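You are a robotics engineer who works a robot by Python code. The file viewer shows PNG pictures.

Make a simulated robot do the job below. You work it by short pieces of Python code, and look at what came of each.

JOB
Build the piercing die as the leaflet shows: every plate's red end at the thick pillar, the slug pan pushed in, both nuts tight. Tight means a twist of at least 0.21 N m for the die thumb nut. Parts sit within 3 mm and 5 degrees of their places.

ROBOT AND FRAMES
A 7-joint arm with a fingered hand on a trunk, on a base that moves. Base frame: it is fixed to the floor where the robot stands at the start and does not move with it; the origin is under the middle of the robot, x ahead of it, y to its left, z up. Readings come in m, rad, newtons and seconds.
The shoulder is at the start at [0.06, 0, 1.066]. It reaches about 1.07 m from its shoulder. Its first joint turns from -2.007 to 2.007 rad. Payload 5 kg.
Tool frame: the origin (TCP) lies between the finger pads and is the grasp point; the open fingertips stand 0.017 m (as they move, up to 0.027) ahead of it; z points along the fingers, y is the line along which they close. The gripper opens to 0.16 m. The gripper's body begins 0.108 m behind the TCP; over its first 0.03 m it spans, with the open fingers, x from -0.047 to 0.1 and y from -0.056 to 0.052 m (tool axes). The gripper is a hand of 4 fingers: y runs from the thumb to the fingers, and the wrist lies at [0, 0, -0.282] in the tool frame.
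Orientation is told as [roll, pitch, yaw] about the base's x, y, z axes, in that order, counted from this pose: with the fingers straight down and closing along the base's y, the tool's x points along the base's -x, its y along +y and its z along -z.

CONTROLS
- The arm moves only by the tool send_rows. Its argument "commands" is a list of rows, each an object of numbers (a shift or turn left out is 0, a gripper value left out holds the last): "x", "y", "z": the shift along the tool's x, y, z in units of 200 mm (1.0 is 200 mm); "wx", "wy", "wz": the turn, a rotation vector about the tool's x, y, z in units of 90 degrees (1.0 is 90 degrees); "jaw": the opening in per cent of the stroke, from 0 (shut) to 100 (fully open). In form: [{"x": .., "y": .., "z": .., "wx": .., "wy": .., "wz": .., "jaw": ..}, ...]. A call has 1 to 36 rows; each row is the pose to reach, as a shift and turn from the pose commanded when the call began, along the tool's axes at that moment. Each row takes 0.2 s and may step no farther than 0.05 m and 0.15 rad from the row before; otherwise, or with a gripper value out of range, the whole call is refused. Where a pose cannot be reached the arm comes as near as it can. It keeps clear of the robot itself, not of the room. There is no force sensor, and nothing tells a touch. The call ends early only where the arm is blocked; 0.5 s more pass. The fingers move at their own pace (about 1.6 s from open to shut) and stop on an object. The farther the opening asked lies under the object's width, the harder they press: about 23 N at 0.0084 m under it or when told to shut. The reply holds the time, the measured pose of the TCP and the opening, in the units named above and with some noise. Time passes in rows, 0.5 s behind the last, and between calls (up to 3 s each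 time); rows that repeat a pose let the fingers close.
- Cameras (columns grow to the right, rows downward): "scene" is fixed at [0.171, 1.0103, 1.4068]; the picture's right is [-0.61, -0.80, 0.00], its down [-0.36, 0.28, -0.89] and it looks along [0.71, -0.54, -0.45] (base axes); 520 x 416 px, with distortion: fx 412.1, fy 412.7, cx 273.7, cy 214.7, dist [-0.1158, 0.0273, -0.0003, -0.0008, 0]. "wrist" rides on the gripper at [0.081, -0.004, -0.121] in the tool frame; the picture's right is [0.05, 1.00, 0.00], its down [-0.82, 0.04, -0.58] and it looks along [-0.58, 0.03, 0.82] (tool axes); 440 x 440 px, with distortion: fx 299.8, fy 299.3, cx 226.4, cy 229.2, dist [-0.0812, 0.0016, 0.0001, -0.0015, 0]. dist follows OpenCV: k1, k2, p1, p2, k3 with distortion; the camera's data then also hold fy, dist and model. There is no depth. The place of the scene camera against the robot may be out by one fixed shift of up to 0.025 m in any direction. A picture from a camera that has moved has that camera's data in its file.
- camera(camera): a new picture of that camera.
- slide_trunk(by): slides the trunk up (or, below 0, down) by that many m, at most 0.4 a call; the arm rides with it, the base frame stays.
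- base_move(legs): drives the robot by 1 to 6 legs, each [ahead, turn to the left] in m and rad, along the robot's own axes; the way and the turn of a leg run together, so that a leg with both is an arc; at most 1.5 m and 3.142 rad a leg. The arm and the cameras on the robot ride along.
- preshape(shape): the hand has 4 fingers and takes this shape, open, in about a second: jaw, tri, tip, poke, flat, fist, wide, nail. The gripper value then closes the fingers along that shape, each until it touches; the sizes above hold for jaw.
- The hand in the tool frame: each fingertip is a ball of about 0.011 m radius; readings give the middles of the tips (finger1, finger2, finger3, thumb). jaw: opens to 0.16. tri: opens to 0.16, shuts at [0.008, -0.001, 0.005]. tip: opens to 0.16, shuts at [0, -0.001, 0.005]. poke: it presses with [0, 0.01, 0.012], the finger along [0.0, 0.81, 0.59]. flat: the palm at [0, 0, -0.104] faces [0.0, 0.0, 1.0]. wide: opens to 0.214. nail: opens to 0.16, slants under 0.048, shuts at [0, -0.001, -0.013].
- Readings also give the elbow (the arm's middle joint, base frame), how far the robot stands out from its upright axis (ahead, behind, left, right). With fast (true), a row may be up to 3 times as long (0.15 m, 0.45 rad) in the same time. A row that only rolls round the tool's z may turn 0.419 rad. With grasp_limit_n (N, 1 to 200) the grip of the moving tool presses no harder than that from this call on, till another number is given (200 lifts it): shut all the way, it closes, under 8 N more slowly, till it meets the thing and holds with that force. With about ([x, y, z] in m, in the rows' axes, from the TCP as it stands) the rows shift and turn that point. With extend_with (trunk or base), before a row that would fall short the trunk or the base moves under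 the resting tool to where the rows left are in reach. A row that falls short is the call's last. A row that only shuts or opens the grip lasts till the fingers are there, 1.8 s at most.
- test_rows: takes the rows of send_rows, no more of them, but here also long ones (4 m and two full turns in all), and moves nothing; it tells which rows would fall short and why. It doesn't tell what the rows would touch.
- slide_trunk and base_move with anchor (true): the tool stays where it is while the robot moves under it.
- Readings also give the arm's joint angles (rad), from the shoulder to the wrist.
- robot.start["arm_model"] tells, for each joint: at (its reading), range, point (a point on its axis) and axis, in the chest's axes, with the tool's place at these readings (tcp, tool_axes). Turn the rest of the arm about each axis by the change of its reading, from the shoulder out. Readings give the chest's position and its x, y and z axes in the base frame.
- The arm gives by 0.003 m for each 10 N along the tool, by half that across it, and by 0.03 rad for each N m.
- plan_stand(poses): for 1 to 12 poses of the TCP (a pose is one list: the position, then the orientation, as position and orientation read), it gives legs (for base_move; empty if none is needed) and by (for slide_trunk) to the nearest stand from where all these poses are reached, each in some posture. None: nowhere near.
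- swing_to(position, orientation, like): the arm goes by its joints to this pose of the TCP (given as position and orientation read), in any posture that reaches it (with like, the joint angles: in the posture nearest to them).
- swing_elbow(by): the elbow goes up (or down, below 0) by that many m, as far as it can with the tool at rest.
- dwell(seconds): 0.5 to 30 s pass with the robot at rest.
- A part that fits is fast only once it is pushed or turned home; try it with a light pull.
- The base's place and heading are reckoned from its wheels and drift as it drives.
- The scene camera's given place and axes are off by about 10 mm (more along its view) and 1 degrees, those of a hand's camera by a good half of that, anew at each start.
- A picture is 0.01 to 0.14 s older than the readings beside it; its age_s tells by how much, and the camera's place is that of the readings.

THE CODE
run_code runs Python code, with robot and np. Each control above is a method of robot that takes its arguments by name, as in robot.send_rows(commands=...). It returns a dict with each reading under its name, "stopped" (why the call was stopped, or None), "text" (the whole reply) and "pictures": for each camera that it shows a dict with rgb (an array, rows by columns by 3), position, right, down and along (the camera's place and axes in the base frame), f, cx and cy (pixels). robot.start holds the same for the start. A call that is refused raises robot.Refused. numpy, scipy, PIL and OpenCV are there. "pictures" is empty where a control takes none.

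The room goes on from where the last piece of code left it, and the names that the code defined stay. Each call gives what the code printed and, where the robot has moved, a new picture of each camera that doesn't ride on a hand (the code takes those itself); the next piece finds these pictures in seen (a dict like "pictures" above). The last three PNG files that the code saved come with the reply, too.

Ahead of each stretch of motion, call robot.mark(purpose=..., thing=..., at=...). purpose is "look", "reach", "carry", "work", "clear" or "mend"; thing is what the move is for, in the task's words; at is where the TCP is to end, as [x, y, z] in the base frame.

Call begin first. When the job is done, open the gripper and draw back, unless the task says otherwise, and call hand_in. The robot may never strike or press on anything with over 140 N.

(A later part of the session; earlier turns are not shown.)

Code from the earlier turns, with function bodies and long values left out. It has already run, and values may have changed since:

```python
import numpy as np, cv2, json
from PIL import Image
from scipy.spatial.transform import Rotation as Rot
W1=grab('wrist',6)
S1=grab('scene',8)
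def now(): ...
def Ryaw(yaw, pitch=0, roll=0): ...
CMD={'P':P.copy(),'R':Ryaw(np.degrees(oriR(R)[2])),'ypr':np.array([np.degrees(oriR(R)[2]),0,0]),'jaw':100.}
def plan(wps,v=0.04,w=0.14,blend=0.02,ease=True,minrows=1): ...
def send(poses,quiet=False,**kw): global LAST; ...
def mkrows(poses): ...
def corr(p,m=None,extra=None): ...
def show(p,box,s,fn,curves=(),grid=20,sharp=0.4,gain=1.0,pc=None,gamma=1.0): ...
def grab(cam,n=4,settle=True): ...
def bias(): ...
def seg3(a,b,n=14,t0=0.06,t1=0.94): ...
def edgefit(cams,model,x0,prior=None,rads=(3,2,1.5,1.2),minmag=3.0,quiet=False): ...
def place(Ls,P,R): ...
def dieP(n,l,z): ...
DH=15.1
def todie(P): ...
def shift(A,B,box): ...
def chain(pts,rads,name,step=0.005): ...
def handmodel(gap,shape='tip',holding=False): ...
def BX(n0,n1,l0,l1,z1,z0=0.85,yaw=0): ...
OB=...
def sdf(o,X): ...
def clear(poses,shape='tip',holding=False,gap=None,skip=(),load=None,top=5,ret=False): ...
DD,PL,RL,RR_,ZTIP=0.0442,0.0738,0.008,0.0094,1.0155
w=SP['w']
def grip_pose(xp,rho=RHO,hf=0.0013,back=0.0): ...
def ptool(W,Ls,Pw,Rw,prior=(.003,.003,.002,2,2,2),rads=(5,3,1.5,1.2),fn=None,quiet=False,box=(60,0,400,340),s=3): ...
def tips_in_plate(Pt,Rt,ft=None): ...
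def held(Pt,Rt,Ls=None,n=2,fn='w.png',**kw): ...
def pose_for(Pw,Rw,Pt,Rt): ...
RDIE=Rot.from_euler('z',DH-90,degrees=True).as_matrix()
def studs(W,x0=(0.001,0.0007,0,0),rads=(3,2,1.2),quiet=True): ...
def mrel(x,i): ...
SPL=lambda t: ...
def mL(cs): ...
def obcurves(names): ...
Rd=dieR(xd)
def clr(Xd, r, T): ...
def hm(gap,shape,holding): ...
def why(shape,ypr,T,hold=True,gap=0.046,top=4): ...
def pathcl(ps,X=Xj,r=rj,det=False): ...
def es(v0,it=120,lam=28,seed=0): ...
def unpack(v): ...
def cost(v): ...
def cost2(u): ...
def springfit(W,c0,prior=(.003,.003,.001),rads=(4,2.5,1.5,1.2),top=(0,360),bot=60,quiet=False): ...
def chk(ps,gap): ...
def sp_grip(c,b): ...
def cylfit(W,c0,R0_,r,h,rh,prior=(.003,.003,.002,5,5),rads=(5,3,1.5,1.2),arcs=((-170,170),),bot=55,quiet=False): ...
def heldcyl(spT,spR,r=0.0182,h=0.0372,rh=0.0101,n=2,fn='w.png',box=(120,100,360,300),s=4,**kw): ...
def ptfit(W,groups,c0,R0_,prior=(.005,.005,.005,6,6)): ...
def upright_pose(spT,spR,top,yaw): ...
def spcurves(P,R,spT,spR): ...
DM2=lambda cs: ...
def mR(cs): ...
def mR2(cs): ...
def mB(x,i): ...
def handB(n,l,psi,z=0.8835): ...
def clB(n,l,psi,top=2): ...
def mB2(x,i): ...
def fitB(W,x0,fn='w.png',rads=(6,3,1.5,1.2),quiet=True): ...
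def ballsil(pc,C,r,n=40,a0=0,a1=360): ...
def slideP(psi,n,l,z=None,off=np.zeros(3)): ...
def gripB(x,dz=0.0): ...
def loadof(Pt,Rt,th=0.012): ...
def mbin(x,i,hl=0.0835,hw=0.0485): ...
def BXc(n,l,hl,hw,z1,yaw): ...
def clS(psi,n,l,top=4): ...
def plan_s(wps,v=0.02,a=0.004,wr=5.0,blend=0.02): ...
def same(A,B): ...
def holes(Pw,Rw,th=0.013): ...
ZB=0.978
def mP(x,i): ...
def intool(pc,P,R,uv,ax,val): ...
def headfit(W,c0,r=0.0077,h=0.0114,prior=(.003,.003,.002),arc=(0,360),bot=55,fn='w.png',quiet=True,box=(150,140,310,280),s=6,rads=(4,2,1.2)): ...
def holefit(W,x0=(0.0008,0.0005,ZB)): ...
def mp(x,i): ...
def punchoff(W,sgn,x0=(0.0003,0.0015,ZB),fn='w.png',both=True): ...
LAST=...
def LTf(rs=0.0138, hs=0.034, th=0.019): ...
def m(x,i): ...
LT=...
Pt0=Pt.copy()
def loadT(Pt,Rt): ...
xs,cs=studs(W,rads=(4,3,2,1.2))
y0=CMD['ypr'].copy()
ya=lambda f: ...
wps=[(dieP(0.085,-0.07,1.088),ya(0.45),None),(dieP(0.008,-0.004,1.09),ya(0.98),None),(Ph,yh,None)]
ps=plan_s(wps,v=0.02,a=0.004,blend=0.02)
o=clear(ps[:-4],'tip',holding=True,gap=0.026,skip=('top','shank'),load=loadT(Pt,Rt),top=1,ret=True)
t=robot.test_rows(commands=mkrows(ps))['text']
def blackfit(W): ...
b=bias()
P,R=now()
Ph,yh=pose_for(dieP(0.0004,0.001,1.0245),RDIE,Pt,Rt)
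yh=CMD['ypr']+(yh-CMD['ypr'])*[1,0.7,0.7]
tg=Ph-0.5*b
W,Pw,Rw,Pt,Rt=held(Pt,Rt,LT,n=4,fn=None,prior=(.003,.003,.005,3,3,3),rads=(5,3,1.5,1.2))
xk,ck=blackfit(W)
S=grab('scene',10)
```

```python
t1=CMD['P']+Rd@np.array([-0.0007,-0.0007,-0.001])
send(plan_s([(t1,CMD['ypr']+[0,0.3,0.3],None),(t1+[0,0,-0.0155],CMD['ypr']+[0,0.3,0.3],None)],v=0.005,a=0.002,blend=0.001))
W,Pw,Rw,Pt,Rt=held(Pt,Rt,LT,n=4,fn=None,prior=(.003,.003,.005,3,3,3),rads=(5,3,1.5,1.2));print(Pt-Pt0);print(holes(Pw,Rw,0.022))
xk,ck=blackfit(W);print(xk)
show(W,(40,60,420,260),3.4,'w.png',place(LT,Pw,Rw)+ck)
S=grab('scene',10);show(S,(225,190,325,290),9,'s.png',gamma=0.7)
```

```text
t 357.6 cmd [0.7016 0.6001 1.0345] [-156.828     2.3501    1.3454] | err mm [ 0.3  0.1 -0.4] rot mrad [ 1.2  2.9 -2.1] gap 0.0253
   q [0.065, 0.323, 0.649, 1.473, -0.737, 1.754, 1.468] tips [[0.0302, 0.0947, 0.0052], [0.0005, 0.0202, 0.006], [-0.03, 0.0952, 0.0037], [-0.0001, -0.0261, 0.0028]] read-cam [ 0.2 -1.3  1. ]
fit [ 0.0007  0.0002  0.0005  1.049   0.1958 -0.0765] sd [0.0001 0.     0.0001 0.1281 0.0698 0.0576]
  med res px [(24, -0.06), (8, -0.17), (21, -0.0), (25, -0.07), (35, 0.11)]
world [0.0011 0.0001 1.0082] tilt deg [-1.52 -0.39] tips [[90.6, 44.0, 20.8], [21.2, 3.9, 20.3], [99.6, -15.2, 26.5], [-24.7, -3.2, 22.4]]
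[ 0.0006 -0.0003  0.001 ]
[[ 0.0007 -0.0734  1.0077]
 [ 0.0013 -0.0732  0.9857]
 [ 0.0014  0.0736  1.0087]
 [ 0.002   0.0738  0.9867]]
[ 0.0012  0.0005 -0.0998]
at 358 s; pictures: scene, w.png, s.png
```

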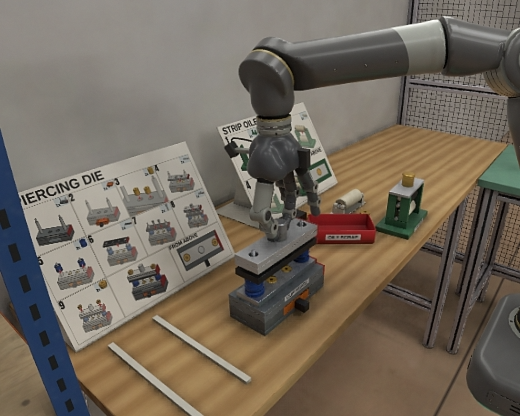

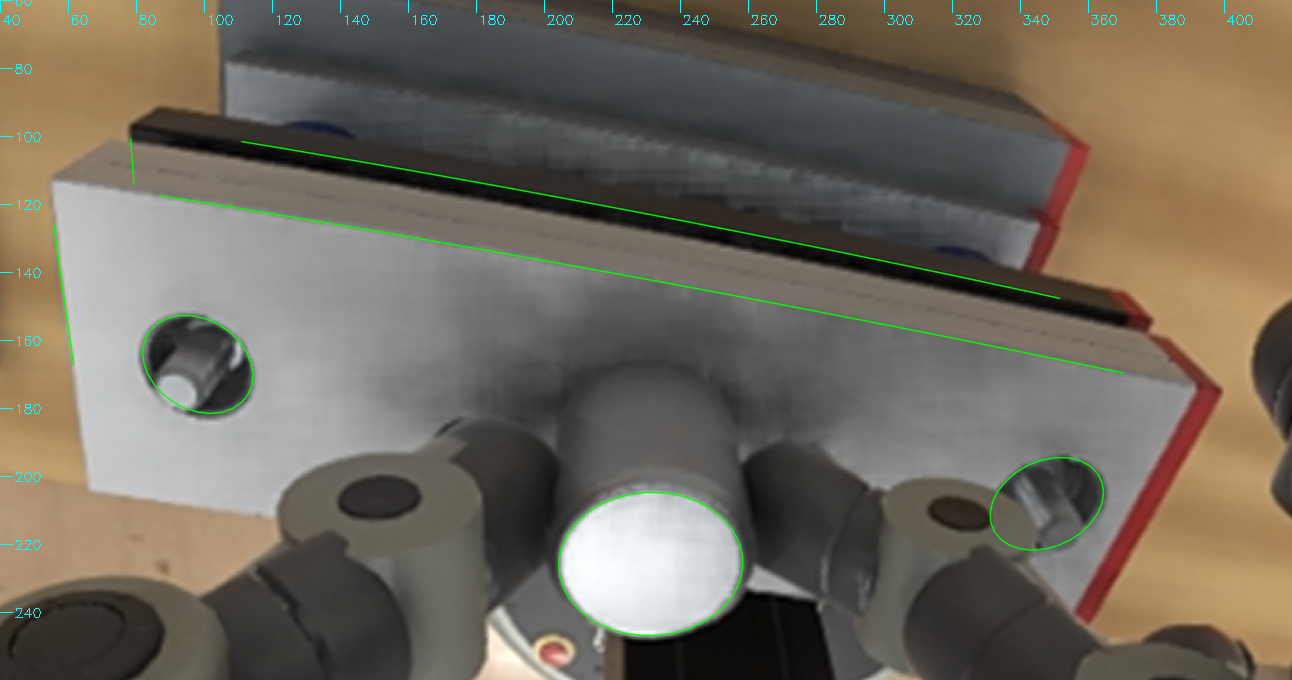

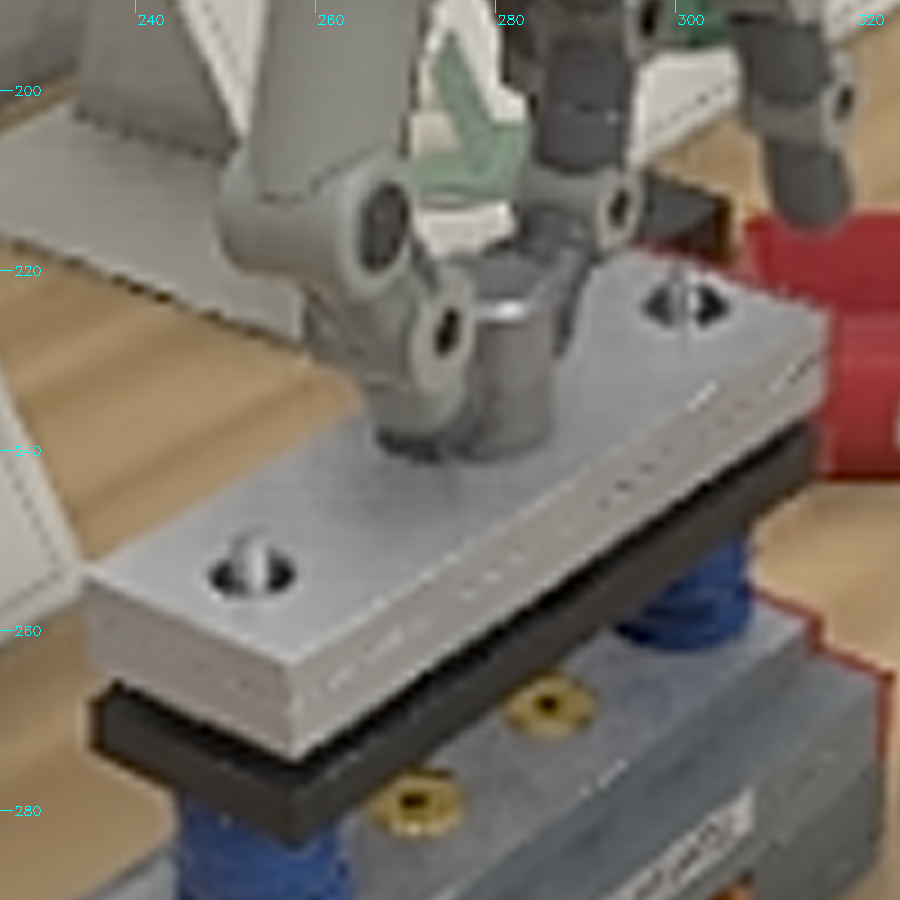

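```python
send(plan_s([(CMD['P']+[0,0,-0.0100],None,None)],v=0.004,a=0.002))
W,Pw,Rw,Pt,Rt=held(Pt,Rt,LT,n=4,fn=None,prior=(.003,.003,.005,3,3,3),rads=(5,3,1.5,1.2));print(Pt-Pt0);print(holes(Pw,Rw,0.022))
show(W,(40,60,420,260),3.4,'w.png',place(LT,Pw,Rw))
S=grab('scene',10);show(S,(225,190,325,290),9,'s.png',gamma=0.7)
```

```text
t 358.9 cmd [0.7016 0.6001 1.0245] [-156.828     2.3501    1.3454] | err mm [ 1.6 -0.6  4.1] rot mrad [4.4 4.3 0.7] gap 0.0225
   q [0.066, 0.325, 0.648, 1.487, -0.73, 1.731, 1.475] tips [[0.0302, 0.0947, 0.0052], [0.0001, 0.0158, 0.0056], [-0.03, 0.0952, 0.0037], [-0.0005, -0.0232, 0.0036]] read-cam [ 1.5 -1.5  0.1]
fit [-0.0007  0.0008 -0.0021  0.7554 -0.1838 -0.3835] sd [0.0001 0.     0.0001 0.1205 0.0654 0.0504]
  med res px [(24, 0.08), (8, -0.11), (20, 0.2), (23, -0.01), (36, 0.03)]
world [0.0016 0.0003 1.0005] tilt deg [-2.23 -0.41] tips [[91.3, 45.4, 22.1], [17.9, 3.8, 22.6], [100.8, -13.7, 28.5], [-20.6, -2.5, 23.9]]
[ 0.0004 -0.0014  0.0031]
[[ 0.001  -0.0732  1.    ]
 [ 0.0019 -0.0731  0.978 ]
 [ 0.0023  0.0738  1.0011]
 [ 0.0031  0.0739  0.9791]]
at 359 s; pictures: scene, w.png, s.png
```

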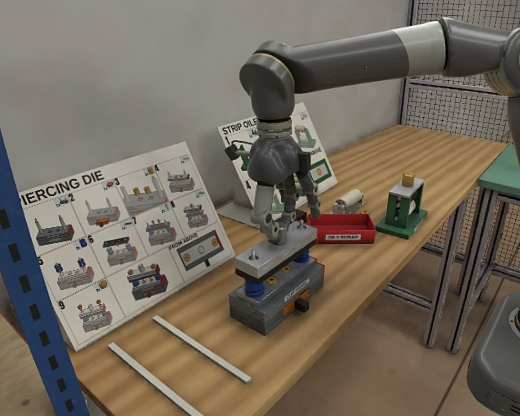

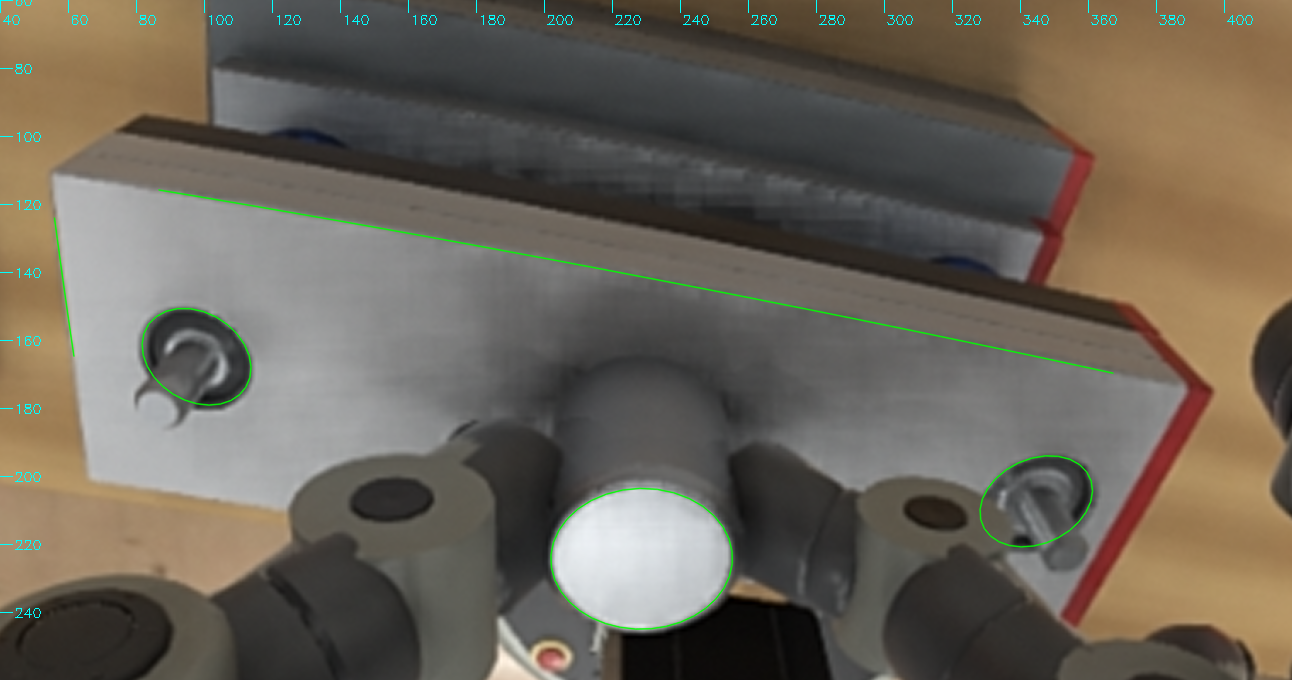

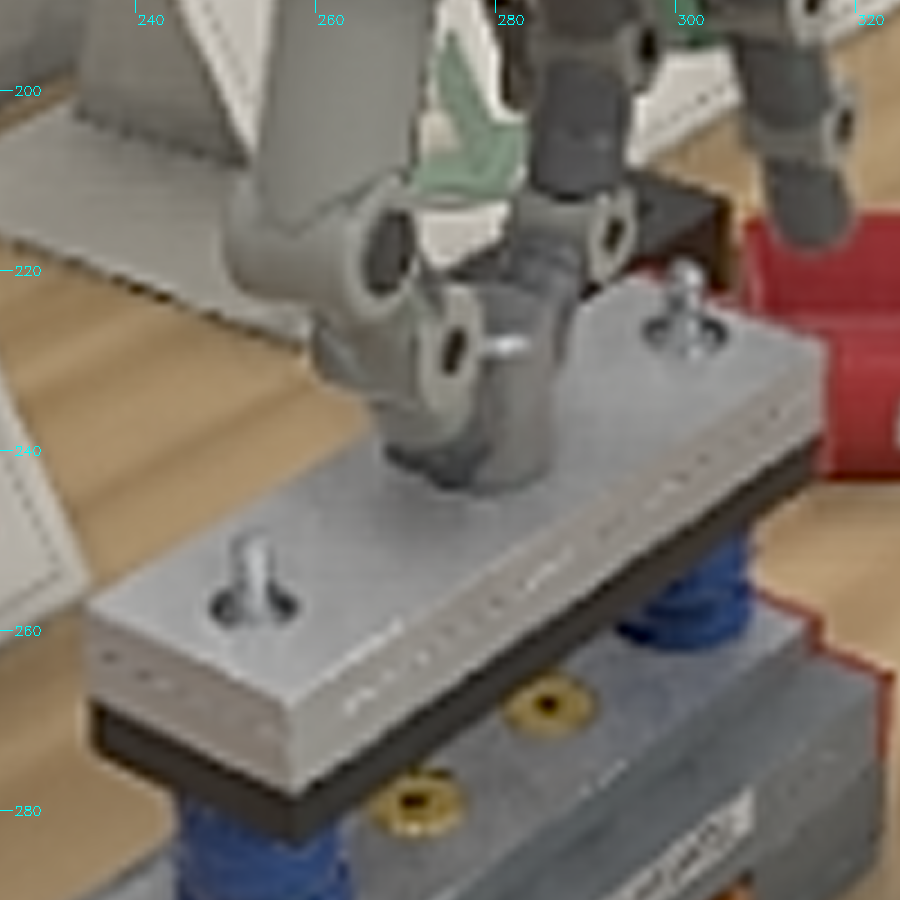

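```python
y=CMD['ypr'].copy()
up=CMD['P']+[0,0,0.055]+Rd@np.array([0.002,-0.01,0])
robot.mark(purpose='clear',thing='top plate',at=up.tolist())
send([(CMD['P']+[0,0,0.003],y,29.0)])
W=grab('wrist',3);print(LAST['fingertips'])
Pw,Rw,Pt_,Rt_=ptool(W,LT,Pw,Rw,prior=(.003,.003,.003,1,1,1),fn='w.png',box=(40,60,420,260),s=3.4)
print(holes(Pw,Rw,0.022),np.degrees(Rw[:,2]@Rd)[:2])
```

```text
t 360.2 cmd [0.7016 0.6001 1.0275] [-156.828     2.3501    1.3454] | err mm [ 0.8  0.6 -0. ] rot mrad [ 2.1  3.6 -1. ] gap 0.046
   q [0.061, 0.33, 0.646, 1.484, -0.731, 1.733, 1.48] tips [[0.0304, 0.1219, -0.012], [-0.0006, 0.0326, 0.0056], [-0.0295, 0.1221, -0.0131], [0.0003, -0.0363, 0.0045]] read-cam [ 2.1 -1.6 -1. ]
[[0.0304, 0.1219, -0.012], [-0.0006, 0.0326, 0.0056], [-0.0295, 0.1221, -0.0131], [0.0003, -0.0363, 0.0045]]
fit [-0.0012 -0.0005  0.0003  0.1161 -0.0545  0.0136] sd [0.0001 0.     0.0001 0.134  0.0653 0.0459]
  med res px [(23, 0.06), (8, -0.04), (14, 0.17), (23, -0.11), (34, 0.1)]
[[-0.0003 -0.0734  1.0004]
 [ 0.0007 -0.0733  0.9784]
 [ 0.001   0.0736  1.0013]
 [ 0.0019  0.0737  0.9793]] [-2.35 -0.35]
at 360 s; pictures: scene, w.png
```

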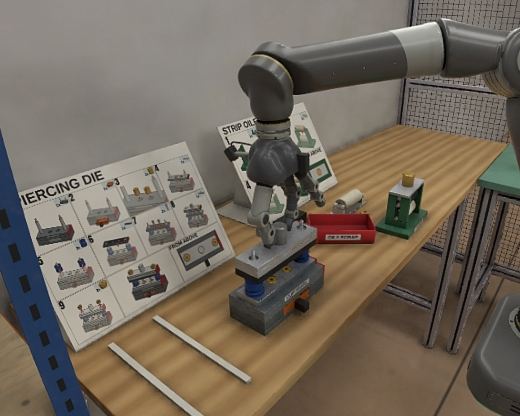

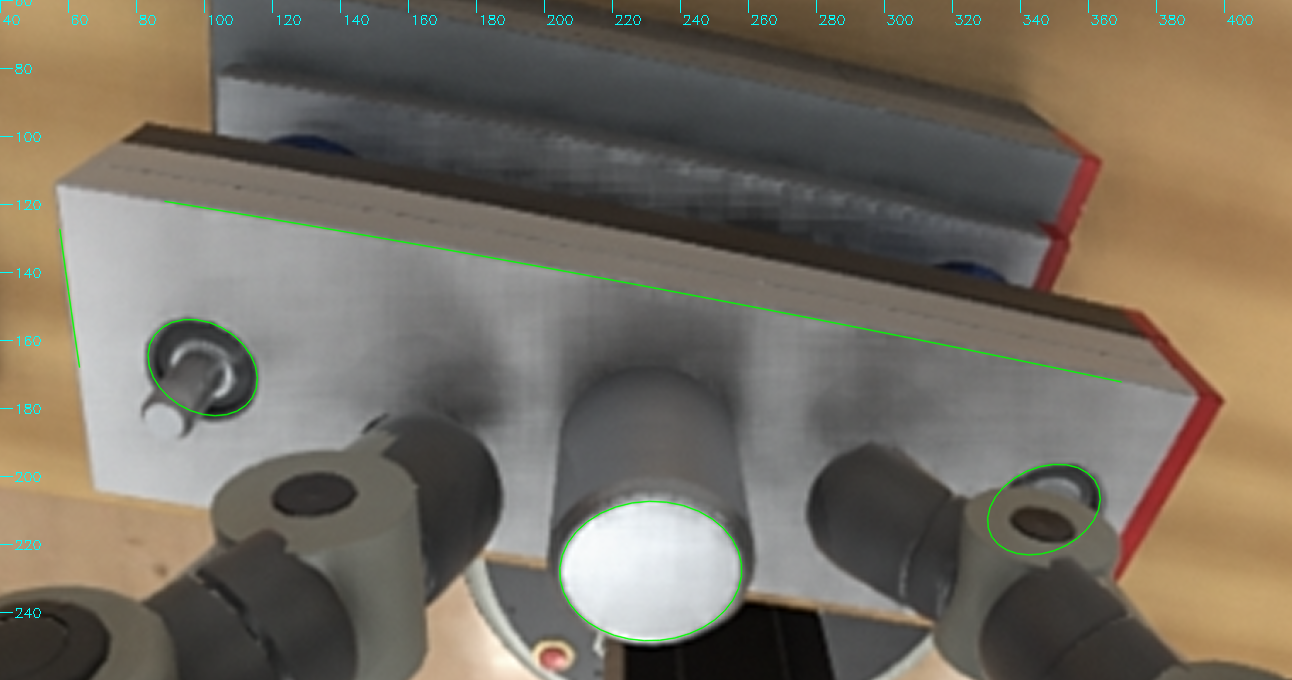

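```python
ZT=1.0005
OB['top']=BX(-0.0274,0.0274,-0.0938,0.0938,ZT,0.978);OB['shank']=('c',np.array([0,0,ZT+0.0175]),0.015,0.0175)
up=dieP(0.012,-0.06,1.075)
ps=plan([(CMD['P']+[0,0,0.05],None,None),(up,[-152,0,0],None)],v=0.03,blend=0.02)
clear(ps[1:],'tip',top=3)
send(ps)
YB=DH+38.0-180
hv=dieP(0.047,-0.324,0.935)
sv=CMD['jaw'];CMD['jaw']=100
ps=plan([(dieP(0.04,-0.26,1.06),[YB-4,0,0],80),(hv+[0,0,0.04],[YB,0,0],76),(hv,[YB,0,0],76)],v=0.04,w=0.139,blend=0.05)
CMD['jaw']=sv
clear(ps,'jaw',top=5);clear([(dieP(0.047,-0.324,0.886),np.array([YB,0,0]),76)],'jaw',top=5)
t=robot.test_rows(commands=mkrows(ps))['text'];print(t)
if t.startswith('every'):
    robot.mark(purpose='mend',thing='scrap bin',at=dieP(0.047,-0.324,0.886).tolist())
    r=robot.preshape(shape='jaw');LAST=r;CMD['jaw']=100
    send(ps)
    W=grab('wrist',4);show(W,(0,0,440,440),2,'w.png',gamma=0.8)
    S=grab('scene',12);show(S,(220,195,340,335),7,'s.png',gamma=0.7)
```

```text
clear: [('shank', 20, 'thumb', 0), ('pilR', 43, 'f2', 0), ('pilL', 44, 'thumb', 0)] rows 4
t 361.9 cmd [0.7276 0.5462 1.075 ] [-152.    0.    0.] | err mm [ 0.3  1.8 -1.8] rot mrad [ 2.6  0.9 -3.1] gap 0.0457
   q [0.175, 0.241, 0.609, 1.461, -0.691, 1.785, 1.211] tips [[0.0308, 0.1254, -0.0157], [-0.0006, 0.0326, 0.0056], [-0.0294, 0.1256, -0.0152], [0.0003, -0.0363, 0.0045]] read-cam [-0.1 -2.2  2.4]
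clear: [('cradle', 20, 'f3', 9), ('shank', 21, 'thumb', 0), ('bin', 26, 'f3', 9), ('pilR', 35, 'thumb', 2), ('top', 50, 'thumb', 2)] rows 10
clear: [('cradle', 9, 'f3', 0), ('bench', 10, 'f2', 0), ('bin', 11, 'f3', 0), ('cradbase', 15, 'f3', 0), ('nut2', 23, 'f1', 0)] rows 1
every row is in reach
fingertips at the last pose, as now bent (base frame): [[0.95, 0.249, 0.95], [0.858, 0.28, 0.929], [0.914, 0.201, 0.95], [0.803, 0.321, 0.931]]
t 365.8 cmd [0.8302 0.3004 0.935 ] [-126.9    0.     0. ] | err mm [ 1.1  0.2 -0.4] rot mrad [-1.3  3.4 -0.9] gap 0.1221
   q [0.597, 0.363, 0.51, 1.656, -0.583, 1.389, 0.457] tips [[0.0302, 0.0725, 0.007], [-0.0003, 0.0707, 0.0066], [-0.0299, 0.072, 0.0058], [0.0004, -0.0731, 0.0041]] read-cam [ 2.3 -1.6  0.7]
at 366 s; pictures: scene, w.png, s.png
```

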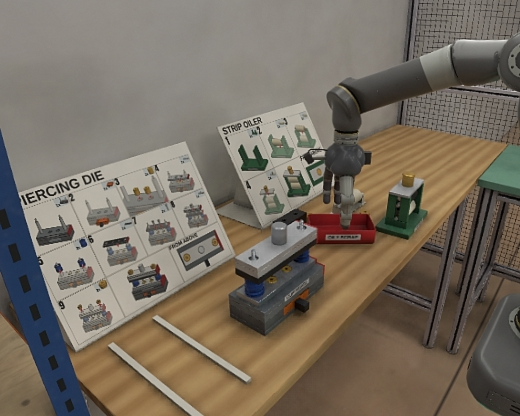

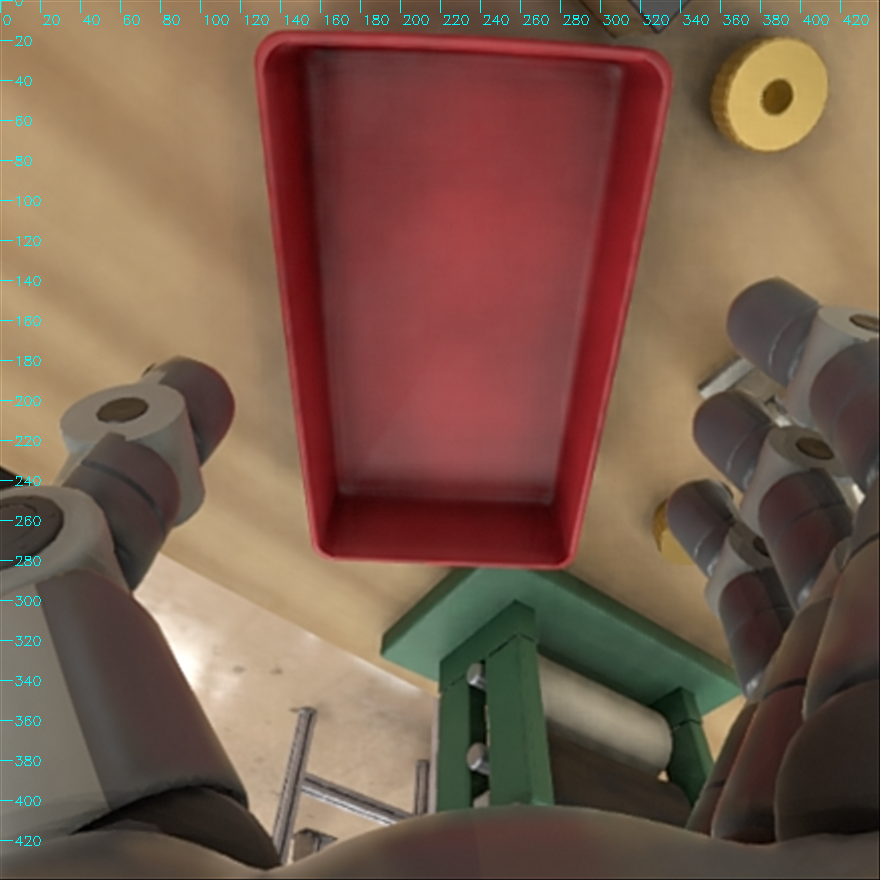

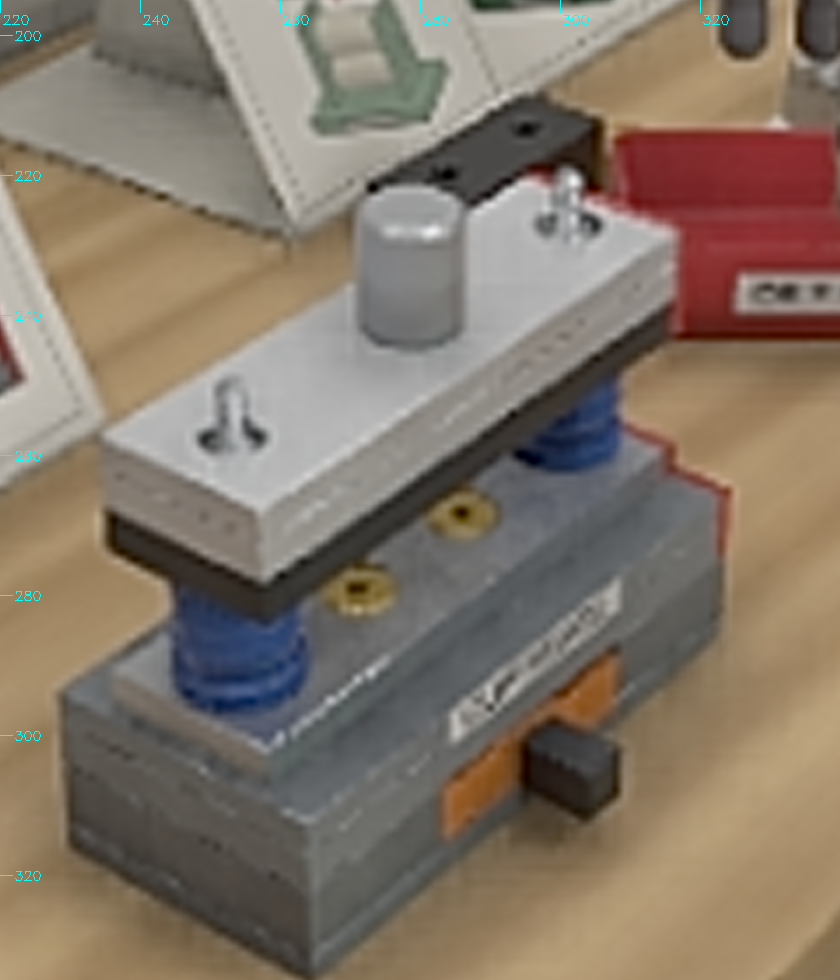

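```python
def mbin2(x,i):
    hl,hw=x[3],x[4]
    Ls=[seg3([-hl+.014,hw,0],[hl-.014,hw,0],24),seg3([-hl+.014,-hw,0],[hl-.014,-hw,0],24),seg3([hl,-hw+.014,0],[hl,hw-.014,0],12),seg3([-hl,-hw+.014,0],[-hl,hw-.014,0],12)]
    return place(Ls,dieP(x[0],x[1],0.899),Rot.from_euler('z',DH+x[2],degrees=True).as_matrix())
xbn=edgefit([corr(W)],mbin2,[0.047,-0.324,38,0.0852,0.05],prior=(.005,.005,3,.003,.003),rads=(6,4,2,1.2))
xbo=edgefit([corr(W1)],mbin2,[0.0338,-0.246,0,0.0852,0.05],prior=(.005,.005,3,.003,.003),rads=(5,3,2,1.2))
a=show(W,(100,0,440,340),2,None,mbin2(xbn,0)+obcurves(['cradbase','nut1','nut2']),gamma=0.8);b=show(W1,(60,60,400,400),2,None,mbin2(xbo,0),gamma=0.8)
Image.fromarray(np.hstack([a,b])).save('w.png')
```

```text
fit [ 0.0475 -0.3245 38.5146  0.084   0.0516] sd [0.0001 0.0001 0.055  0.0001 0.0001]
  med res px [(24, -0.01), (5, -0.08), (12, -0.01), (12, 0.01)]
fit [ 0.0334 -0.2452  0.869   0.0836  0.0469] sd [0.0001 0.0001 0.0931 0.0001 0.0001]
  med res px [(24, -0.0), (24, 0.02), (12, 0.06), (12, -0.02)]
at 366 s; pictures: w.png
```

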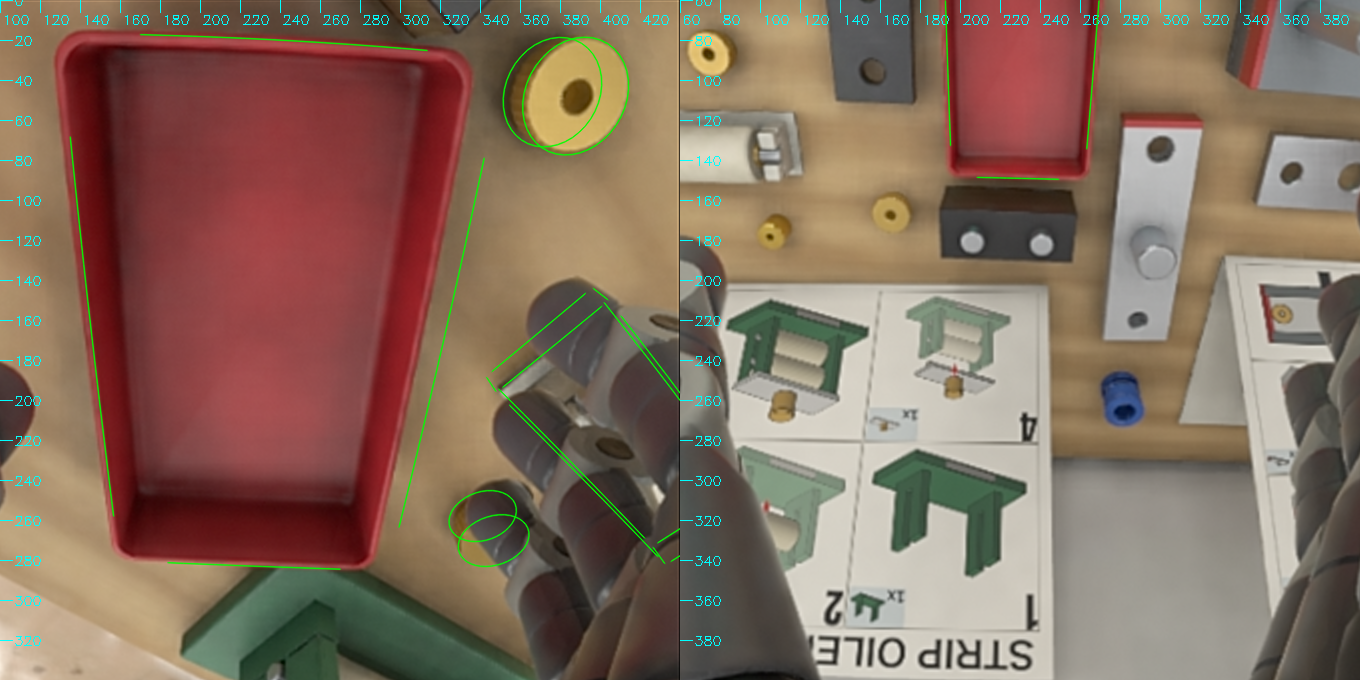

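```python
xbn=edgefit([corr(W)],mbin2,[0.0447,-0.321,38.5,0.084,0.047],prior=(.005,.005,3,.002,.001),rads=(5,3,2,1.2))
show(W,(100,0,440,340),2,'w0.png',mbin2(xbn,0),gamma=0.8)
OB['bin']=BXc(xbn[0],xbn[1],0.084,0.0472,0.899,xbn[2])
yb=np.array([DH+xbn[2]-180,0,0]);Pg=dieP(xbn[0],xbn[1],0.887)+Ryaw(*yb)@np.array([0,0.001,0])
ps=plan([(Pg+[0,0,0.025],yb,69),(Pg,yb,69)],v=0.015,blend=0.01)
clear(ps,'jaw',top=5)
if abs(xbn[4]-0.047)<0.0015:
    send(ps)
    send([(Pg,yb,0)]*3,grasp_limit_n=10)
    W=grab('wrist',3);show(W,(0,0,440,440),2,'w.png',mbin2(xbn,0),gamma=0.8)
```

```text
fit [ 0.0457 -0.3204 38.5034  0.0829  0.0472] sd [0.0001 0.0001 0.0439 0.0001 0.    ]
  med res px [(24, 0.0), (24, 0.01), (12, -0.02), (12, -0.0)]
clear: [('bin', 7, 'thumb', 3), ('bench', 11, 'f2', 4), ('cradle', 14, 'f3', 4), ('cradbase', 21, 'f3', 4), ('nut2', 24, 'f1', 4)] rows 5
t 367.3 cmd [0.8288 0.3029 0.887 ] [-126.3966    0.        0.    ] | err mm [ 0.2 -1.6 -2.4] rot mrad [-0.   3.  -0.9] gap 0.1088
   q [0.581, 0.405, 0.494, 1.728, -0.562, 1.255, 0.522] tips [[0.0303, 0.0649, 0.007], [-0.0002, 0.0649, 0.0072], [-0.0292, 0.0653, 0.0068], [-0.0005, -0.0666, 0.0042]] read-cam [2.9 0.  2.4]
t 369.0 cmd [0.8288 0.3029 0.887 ] [-126.3966    0.        0.    ] | err mm [-0.3 -0.8 -1.9] rot mrad [-0.4  3.2  0.1] gap 0.0941
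   q [0.583, 0.403, 0.494, 1.73, -0.56, 1.253, 0.522] tips [[0.0299, 0.0566, 0.0055], [-0.0012, 0.057, 0.006], [-0.0301, 0.0572, 0.0066], [0.0007, -0.0617, 0.004]] read-cam [ 2.8 -1.2  1.8]
at 369 s; pictures: scene, w0.png, w.png
```

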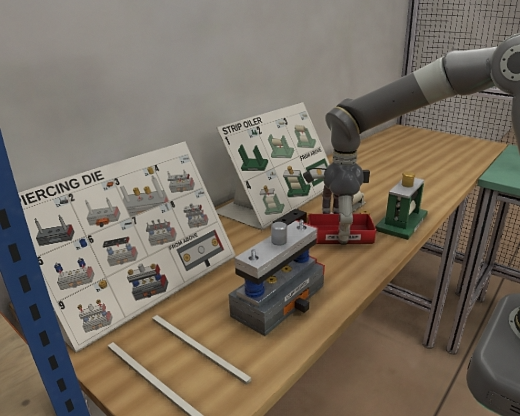

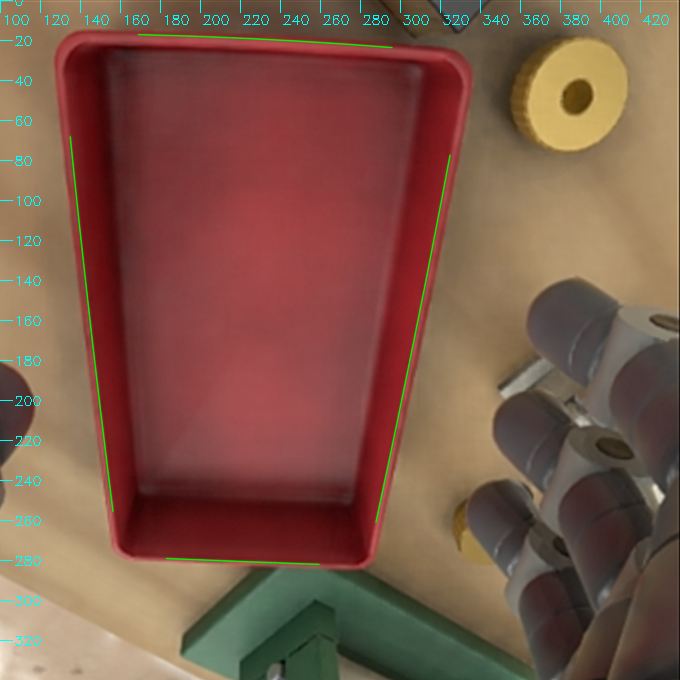

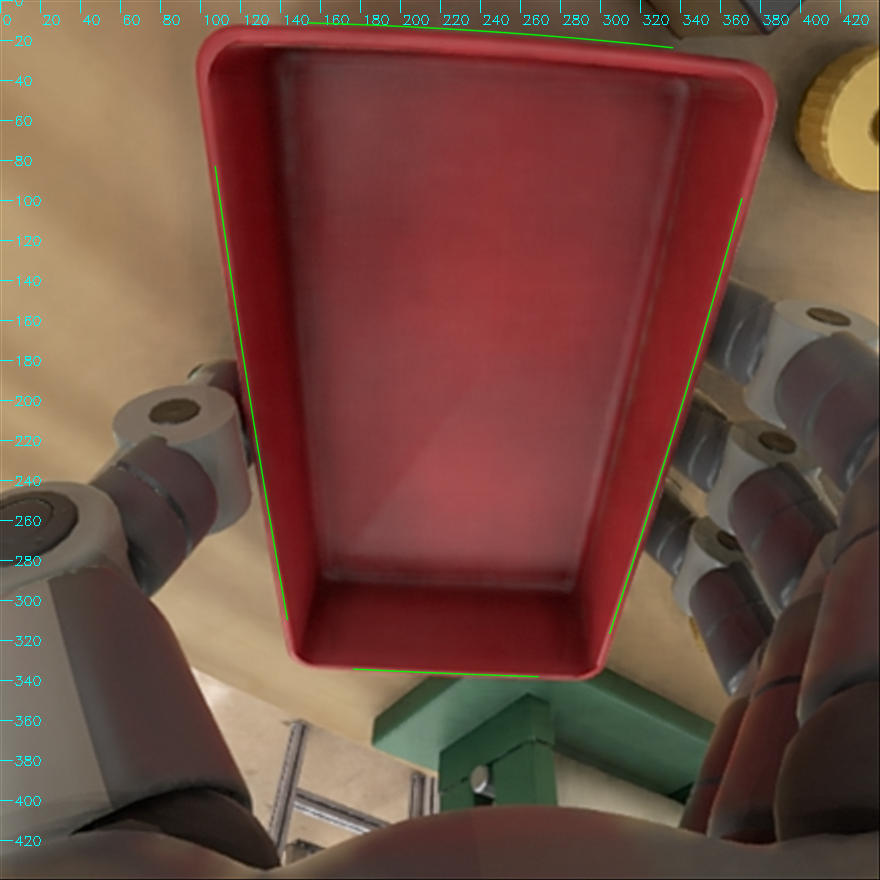

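```python
y0=CMD['ypr'].copy();P0=CMD['P'].copy();off=Ryaw(*y0).T@(P0-dieP(xbn[0],xbn[1],0.887))
def binpose(n,l,a,dz):
    y=np.array([DH+a-180,0,0]);return (dieP(n,l,0.887+dz)+Ryaw(*y)@off,y,None)
wps=[binpose(0.043,-0.319,38.5,0.005),binpose(0.029,-0.304,36,0.007),binpose(0.027,-0.262,8,0.007),binpose(0.0330,-0.2455,0.7,0.005),binpose(0.0330,-0.2455,0.7,0.0005)]
ps=plan_s(wps,v=0.016,a=0.004,blend=0.008)
t_=np.linspace(-1,1,30)
Xb=np.array([[a*0.080,s*0.0445,z] for a in t_ for s in(-1,1) for z in(0.02,-0.008)]+[[s*0.080,a*0.0445,z] for a in t_ for s in(-1,1) for z in(0.02,-0.008)])-off
clear(ps,'jaw',gap=0.094,skip=('bin','bench'),load=(Xb,np.full(len(Xb),0.004)),top=6)
clear(ps[2:],'jaw',gap=0.094,skip=('bin','bench'),load=(Xb,np.full(len(Xb),0.004)),top=3)
robot.mark(purpose='mend',thing='scrap bin',at=ps[-1][0].tolist())
send(ps)
W=grab('wrist',3)
xq=edgefit([corr(W)],mbin2,[0.033,-0.2455,0.7,0.0829,0.0472],prior=(.005,.005,3,.002,.001),rads=(5,3,2,1.2))
show(W,(0,0,440,440),2,'w.png',mbin2(xq,0),gamma=0.8)
```

```text
clear: [('holder', 3, 'load', 0), ('oilbase', 12, 'load', 2), ('cradle', 20, 'f3', 0), ('nut2', 25, 'load', 0), ('cradbase', 31, 'f3', 0), ('oiler', 39, 'load', 2)] rows 13
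clear: [('oilbase', 12, 'load', 0), ('holder', 12, 'load', 0), ('oiler', 39, 'load', 0)] rows 11
t 372.1 cmd [0.7965 0.3716 0.8875] [-164.2    0.     0. ] | err mm [ 2.   1.  -0.3] rot mrad [ 1.2  0.4 -1.2] gap 0.0938
   q [0.422, 0.339, 0.449, 1.808, -0.503, 1.213, 1.302] tips [[0.0299, 0.0566, 0.0055], [-0.0012, 0.057, 0.006], [-0.0301, 0.0572, 0.0066], [0.0007, -0.0617, 0.004]] read-cam [ 0.7 -1.7  1.2]
fit [ 0.033  -0.245   0.5512  0.0826  0.0475] sd [0.0001 0.     0.0398 0.0001 0.    ]
  med res px [(24, -0.02), (24, 0.05), (12, -0.0), (12, 0.04)]
at 372 s; pictures: scene, w.png
```

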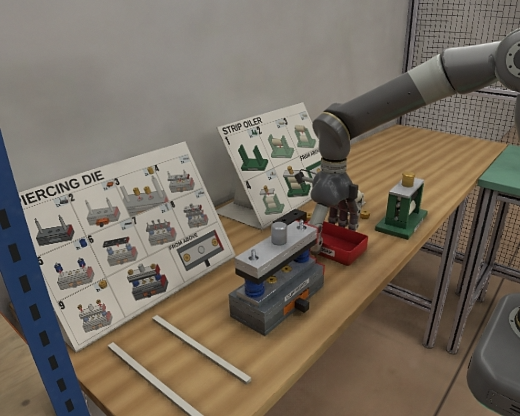

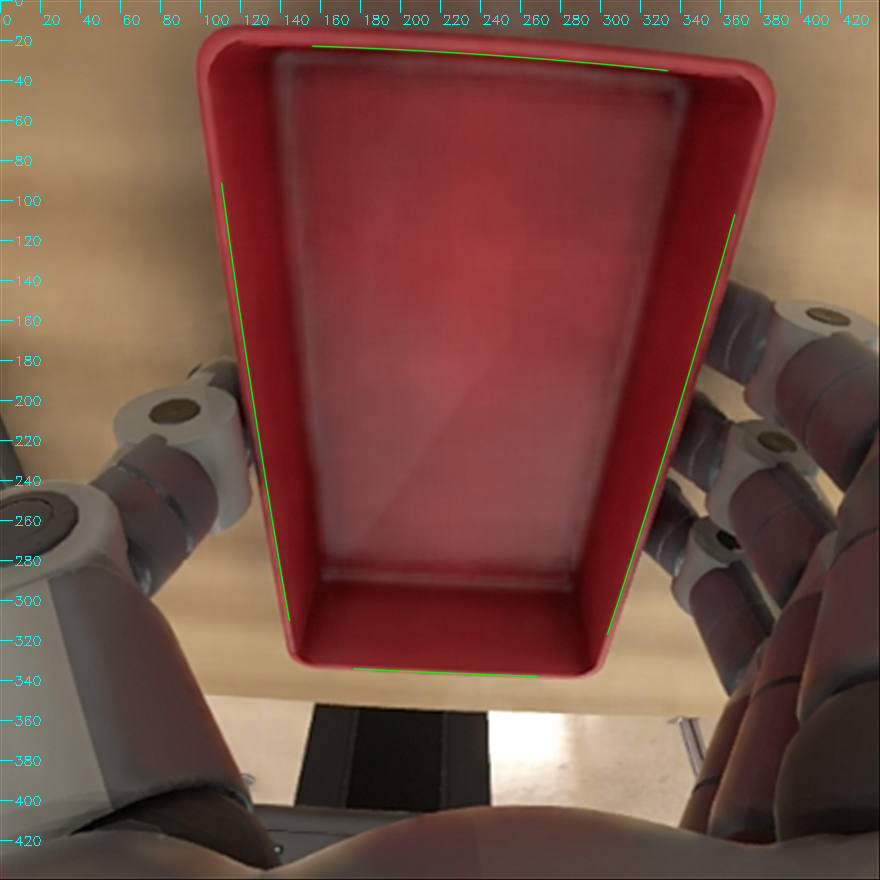

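```python
y=CMD['ypr'].copy();P0=CMD['P']+[0,0,-0.0018]
robot.mark(purpose='clear',thing='scrap bin',at=(P0+[0,0,0.07]).tolist())
send([(P0,y,0),(P0,y,72)])
up=dieP(0.035,-0.275,0.955)
send(plan([(P0+[0,0,0.045],None,None),(up,None,None)],v=0.025,blend=0.015))
OB['bin']=BXc(0.0333,-0.2455,0.0852,0.05,0.899,0.5)
_hm0=globals().get('_hm0',handmodel)
def ik2(B,T,l1,l2,s):
    B=np.array(B);T=np.array(T);d=T-B;L=np.linalg.norm(d);a=(l1*l1-l2*l2+L*L)/(2*L);h=np.sqrt(max(l1*l1-a*a,0));u=d/L
    return B+a*u+s*h*np.array([u[1],-u[0]])
def handmodel(gap,shape='tip',holding=False):
    if shape!='nail' or gap>0.06: return _hm0(gap,'tip' if shape=='nail' else shape,holding)
    X,r,nm=_hm0(gap,'tip',holding);keep=[i for i,n in enumerate(nm) if n not in('f2','thumb')]
    tf=np.array([gap/2+0.011,-0.012]);df=tf+[0.0242,-0.009];pf=ik2([0.037,-0.108],df,0.0628,0.0394,1)
    tt=np.array([-gap/2-0.013,-0.014]);dt=tt+[-0.0227,-0.0072];pt=ik2([-0.036,-0.108],dt,0.0647,0.0394,-1)
    S=chain([[0,0.037,-0.108],[0,*pf],[0,*df],[0,*tf]],[.013,.0135,.013,.011],'f2')+chain([[0,-0.036,-0.108],[0,*pt],[0,*dt],[0,*tt]],[.016,.017,.015,.013],'thumb')
    return np.vstack([X[keep],[s[0] for s in S]]),np.r_[r[keep],[s[1] for s in S]],[nm[i] for i in keep]+[s[2] for s in S]
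for nm,c,yws in(('nut1',(0.0426,-0.457),(-175,-165,-155,-145)),('nut2',(0.1585,-0.341),(-240,-230,-220))):
    for yw in yws:
        print(nm,yw,end=' ');clear([(dieP(*c,0.860),np.array([yw,0,0]),25)],'nail',skip=(nm,'bench','nut1'),top=3)
for l,yws in((-PL,(-20,-30,-40,-130,-140,-150)),(PL,(0,-10,-20,-110,-120,-130))):
    for yw in yws:
        print(l,yw,end=' ');o=clear([(dieP(0,l,ZT+0.001),np.array([yw,0,0]),25)],'nail',holding=True,skip=('pilL','pilR','top','black'),top=1,ret=True)
        X,r,nm=handmodel(0.03,'nail',True);X=(dieP(0,l,ZT+0.001)+X@Ryaw(yw,0,0).T-dieP(0,0,0))@Rd;k=[i for i,n in enumerate(nm) if n in('f1c','f3c','f1','f3')]
        print(o,'spare-top',round(1000*(sdf(OB['top'],X[k])-r[k]).min()))
S=grab('scene',8);print(shift(S1,S,(318,222,368,265)))
a=show(S1,(250,170,440,290),5,None,gamma=0.8);b=show(S,(250,170,440,290),5,None,gamma=0.8)
Image.fromarray(np.vstack([a,b])).save('s.png')
```

```text
t 373.5 cmd [0.7965 0.3716 0.8857] [-164.2    0.     0. ] | err mm [ 2.2 -0.2  0.8] rot mrad [-0.6  1.8  1.8] gap 0.1135
   q [0.422, 0.34, 0.449, 1.812, -0.501, 1.206, 1.302] tips [[0.03, 0.0679, 0.0057], [0.0002, 0.0674, 0.0058], [-0.0296, 0.0679, 0.0069], [0.0004, -0.0703, 0.004]] read-cam [ 0.2 -1.4 -1. ]
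t 375.1 cmd [0.8058 0.3446 0.955 ] [-164.2    0.     0. ] | err mm [-0.1  0.8 -2.5] rot mrad [ 1.1 -1.1 -1. ] gap 0.1136
   q [0.459, 0.274, 0.426, 1.707, -0.518, 1.401, 1.143] tips [[0.03, 0.0679, 0.0057], [0.0002, 0.0674, 0.0058], [-0.0296, 0.0679, 0.0069], [0.0004, -0.0703, 0.004]] read-cam [ 0.  -1.8  1.7]
nut1 -175 clear: [('oilbase', -10, 'f3', 0), ('oiler', 5, 'f3', 0), ('oiltop', 14, 'palm', 0)] rows 1
nut1 -165 clear: [('cradle', 3, 'f1', 0), ('oilbase', 8, 'f3', 0), ('oiltop', 19, 'palm', 0)] rows 1
nut1 -155 clear: [('cradle', -12, 'f1', 0), ('cradbase', 15, 'f1', 0), ('oiltop', 18, 'palm', 0)] rows 1
nut1 -145 clear: [('cradle', -19, 'f1', 0), ('cradbase', 7, 'f1', 0), ('oiltop', 13, 'palm', 0)] rows 1
nut2 -240 clear: [('leaf2', 3, 'thumb', 0), ('base2', 8, 'thumb', 0), ('cradle', 9, 'f1', 0)] rows 1
nut2 -230 clear: [('cradle', -7, 'f1', 0), ('leaf2', 6, 'thumb', 0), ('base2', 10, 'thumb', 0)] rows 1
nut2 -220 clear: [('cradle', -19, 'f1', 0), ('cradbase', 6, 'f1', 0), ('holder', 10, 'thumb', 0)] rows 1
-0.0738 -20 [('shank', (np.float64(-0.003749233313830055), 'f1c', 0))] spare-top -10
-0.0738 -30 [('shank', (np.float64(0.008247330507341935), 'f1c', 0))] spare-top 5
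-0.0738 -40 [('shank', (np.float64(0.020703817381822927), 'f1c', 0))] spare-top 19
-0.0738 -130 [('shank', (np.float64(0.011564462487875168), 'thumb', 0))] spare-top 48
-0.0738 -140 [('shank', (np.float64(0.0005155008091439102), 'thumb', 0))] spare-top 49
-0.0738 -150 [('shank', (np.float64(-0.010027419952746485), 'thumb', 0))] spare-top 51
0.0738 0 [('shank', (np.float64(-0.00983381418338353), 'thumb', 0))] spare-top 51
0.0738 -10 [('shank', (np.float64(0.0007349431720762439), 'thumb', 0))] spare-top 49
0.0738 -20 [('shank', (np.float64(0.011785532106228687), 'thumb', 0))] spare-top 48
0.0738 -110 [('shank', (np.float64(0.020452360855947906), 'f3c', 0))] spare-top 18
0.0738 -120 [('shank', (np.float64(0.008003865264296082), 'f3c', 0))] spare-top 5
0.0738 -130 [('shank', (np.float64(-0.0039850080544188565), 'f3c', 0))] spare-top -10
(array([0.35, 0.82]), 0.666)
at 375 s; pictures: scene, s.png
```

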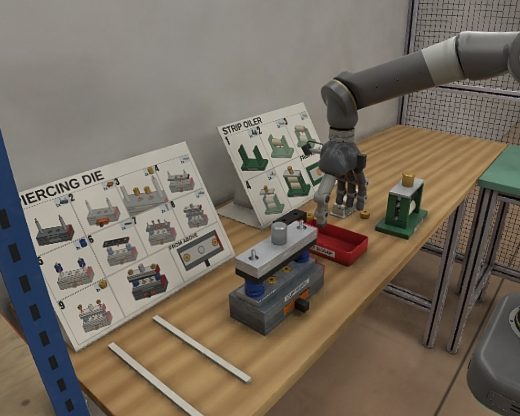

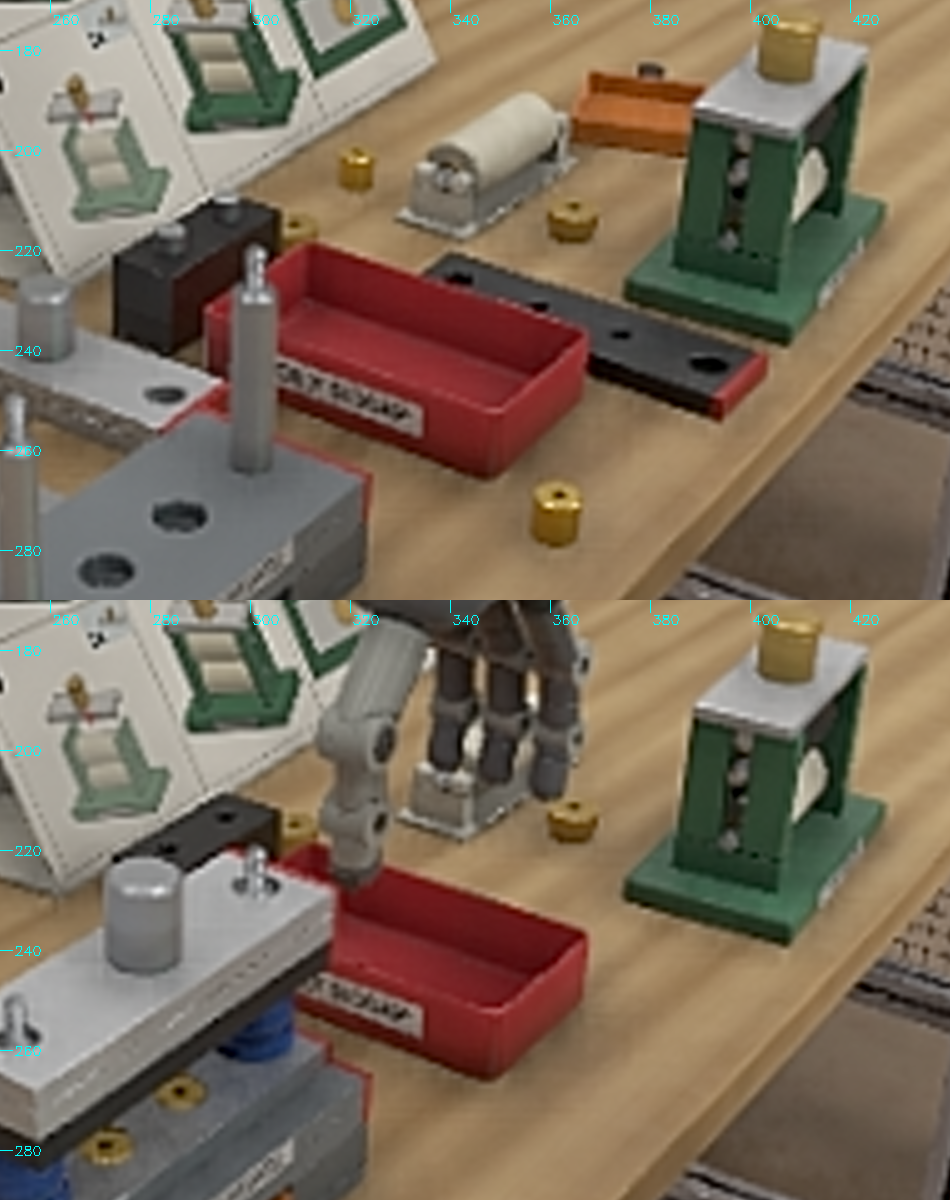

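```python
for nm,c in(('nut1',(0.0426,-0.457)),('nut2',(0.1585,-0.341))):
    res=[]
    for yw in range(-290,70,6):
        o=clear([(dieP(*c,0.860+dz),np.array([yw,0,0]),24) for dz in(0,0.01,0.03)],'nail',skip=(nm,'bench','nut1'),top=2,ret=True)
        if o[0][1][0]>0.001: res.append((yw,[(k,round(v[0]*1000),v[1]) for k,v in o]))
    print(nm);[print('  ',r) for r in res]
for k in('cradle','cradbase','oiler','oiltop','oilbase','cup','base2','leaf2'): print(k,OB[k][1:3])
W=grab('wrist',4);show(W,(0,0,440,440),2,'w.png',gamma=0.8)
```

```text
nut1
   (-164, [('cradle', 2, 'f1'), ('oilbase', 10, 'f3')])
nut2
   (-254, [('leaf2', 2, 'thumb'), ('bin', 6, 'f3')])
   (-248, [('leaf2', 2, 'thumb'), ('base2', 7, 'thumb')])
   (-242, [('leaf2', 3, 'thumb'), ('base2', 8, 'thumb')])
   (-236, [('cradle', 2, 'f1'), ('leaf2', 4, 'thumb')])
cradle (array([ 0.1085, -0.48  ,  0.88  ]), array([0.0205, 0.068 , 0.03  ]))
cradbase (array([ 0.1093, -0.48  ,  0.8565]), array([0.0248, 0.071 , 0.0065]))
oiler (array([-0.06 , -0.494,  0.912]), array([0.032, 0.069, 0.062]))
oiltop (array([-0.06 , -0.493,  0.969]), array([0.035, 0.082, 0.007]))
oilbase (array([-0.059, -0.491,  0.862]), array([0.047, 0.088, 0.012]))
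cup (array([-0.06  , -0.494 ,  0.9275]), 0.017)
base2 (array([ 0.323 , -0.423 ,  0.8565]), array([0.097 , 0.21  , 0.0065]))
leaf2 (array([ 0.3036, -0.4198,  0.9904]), array([0.003 , 0.2105, 0.15  ]))
at 375 s; pictures: w.png
```

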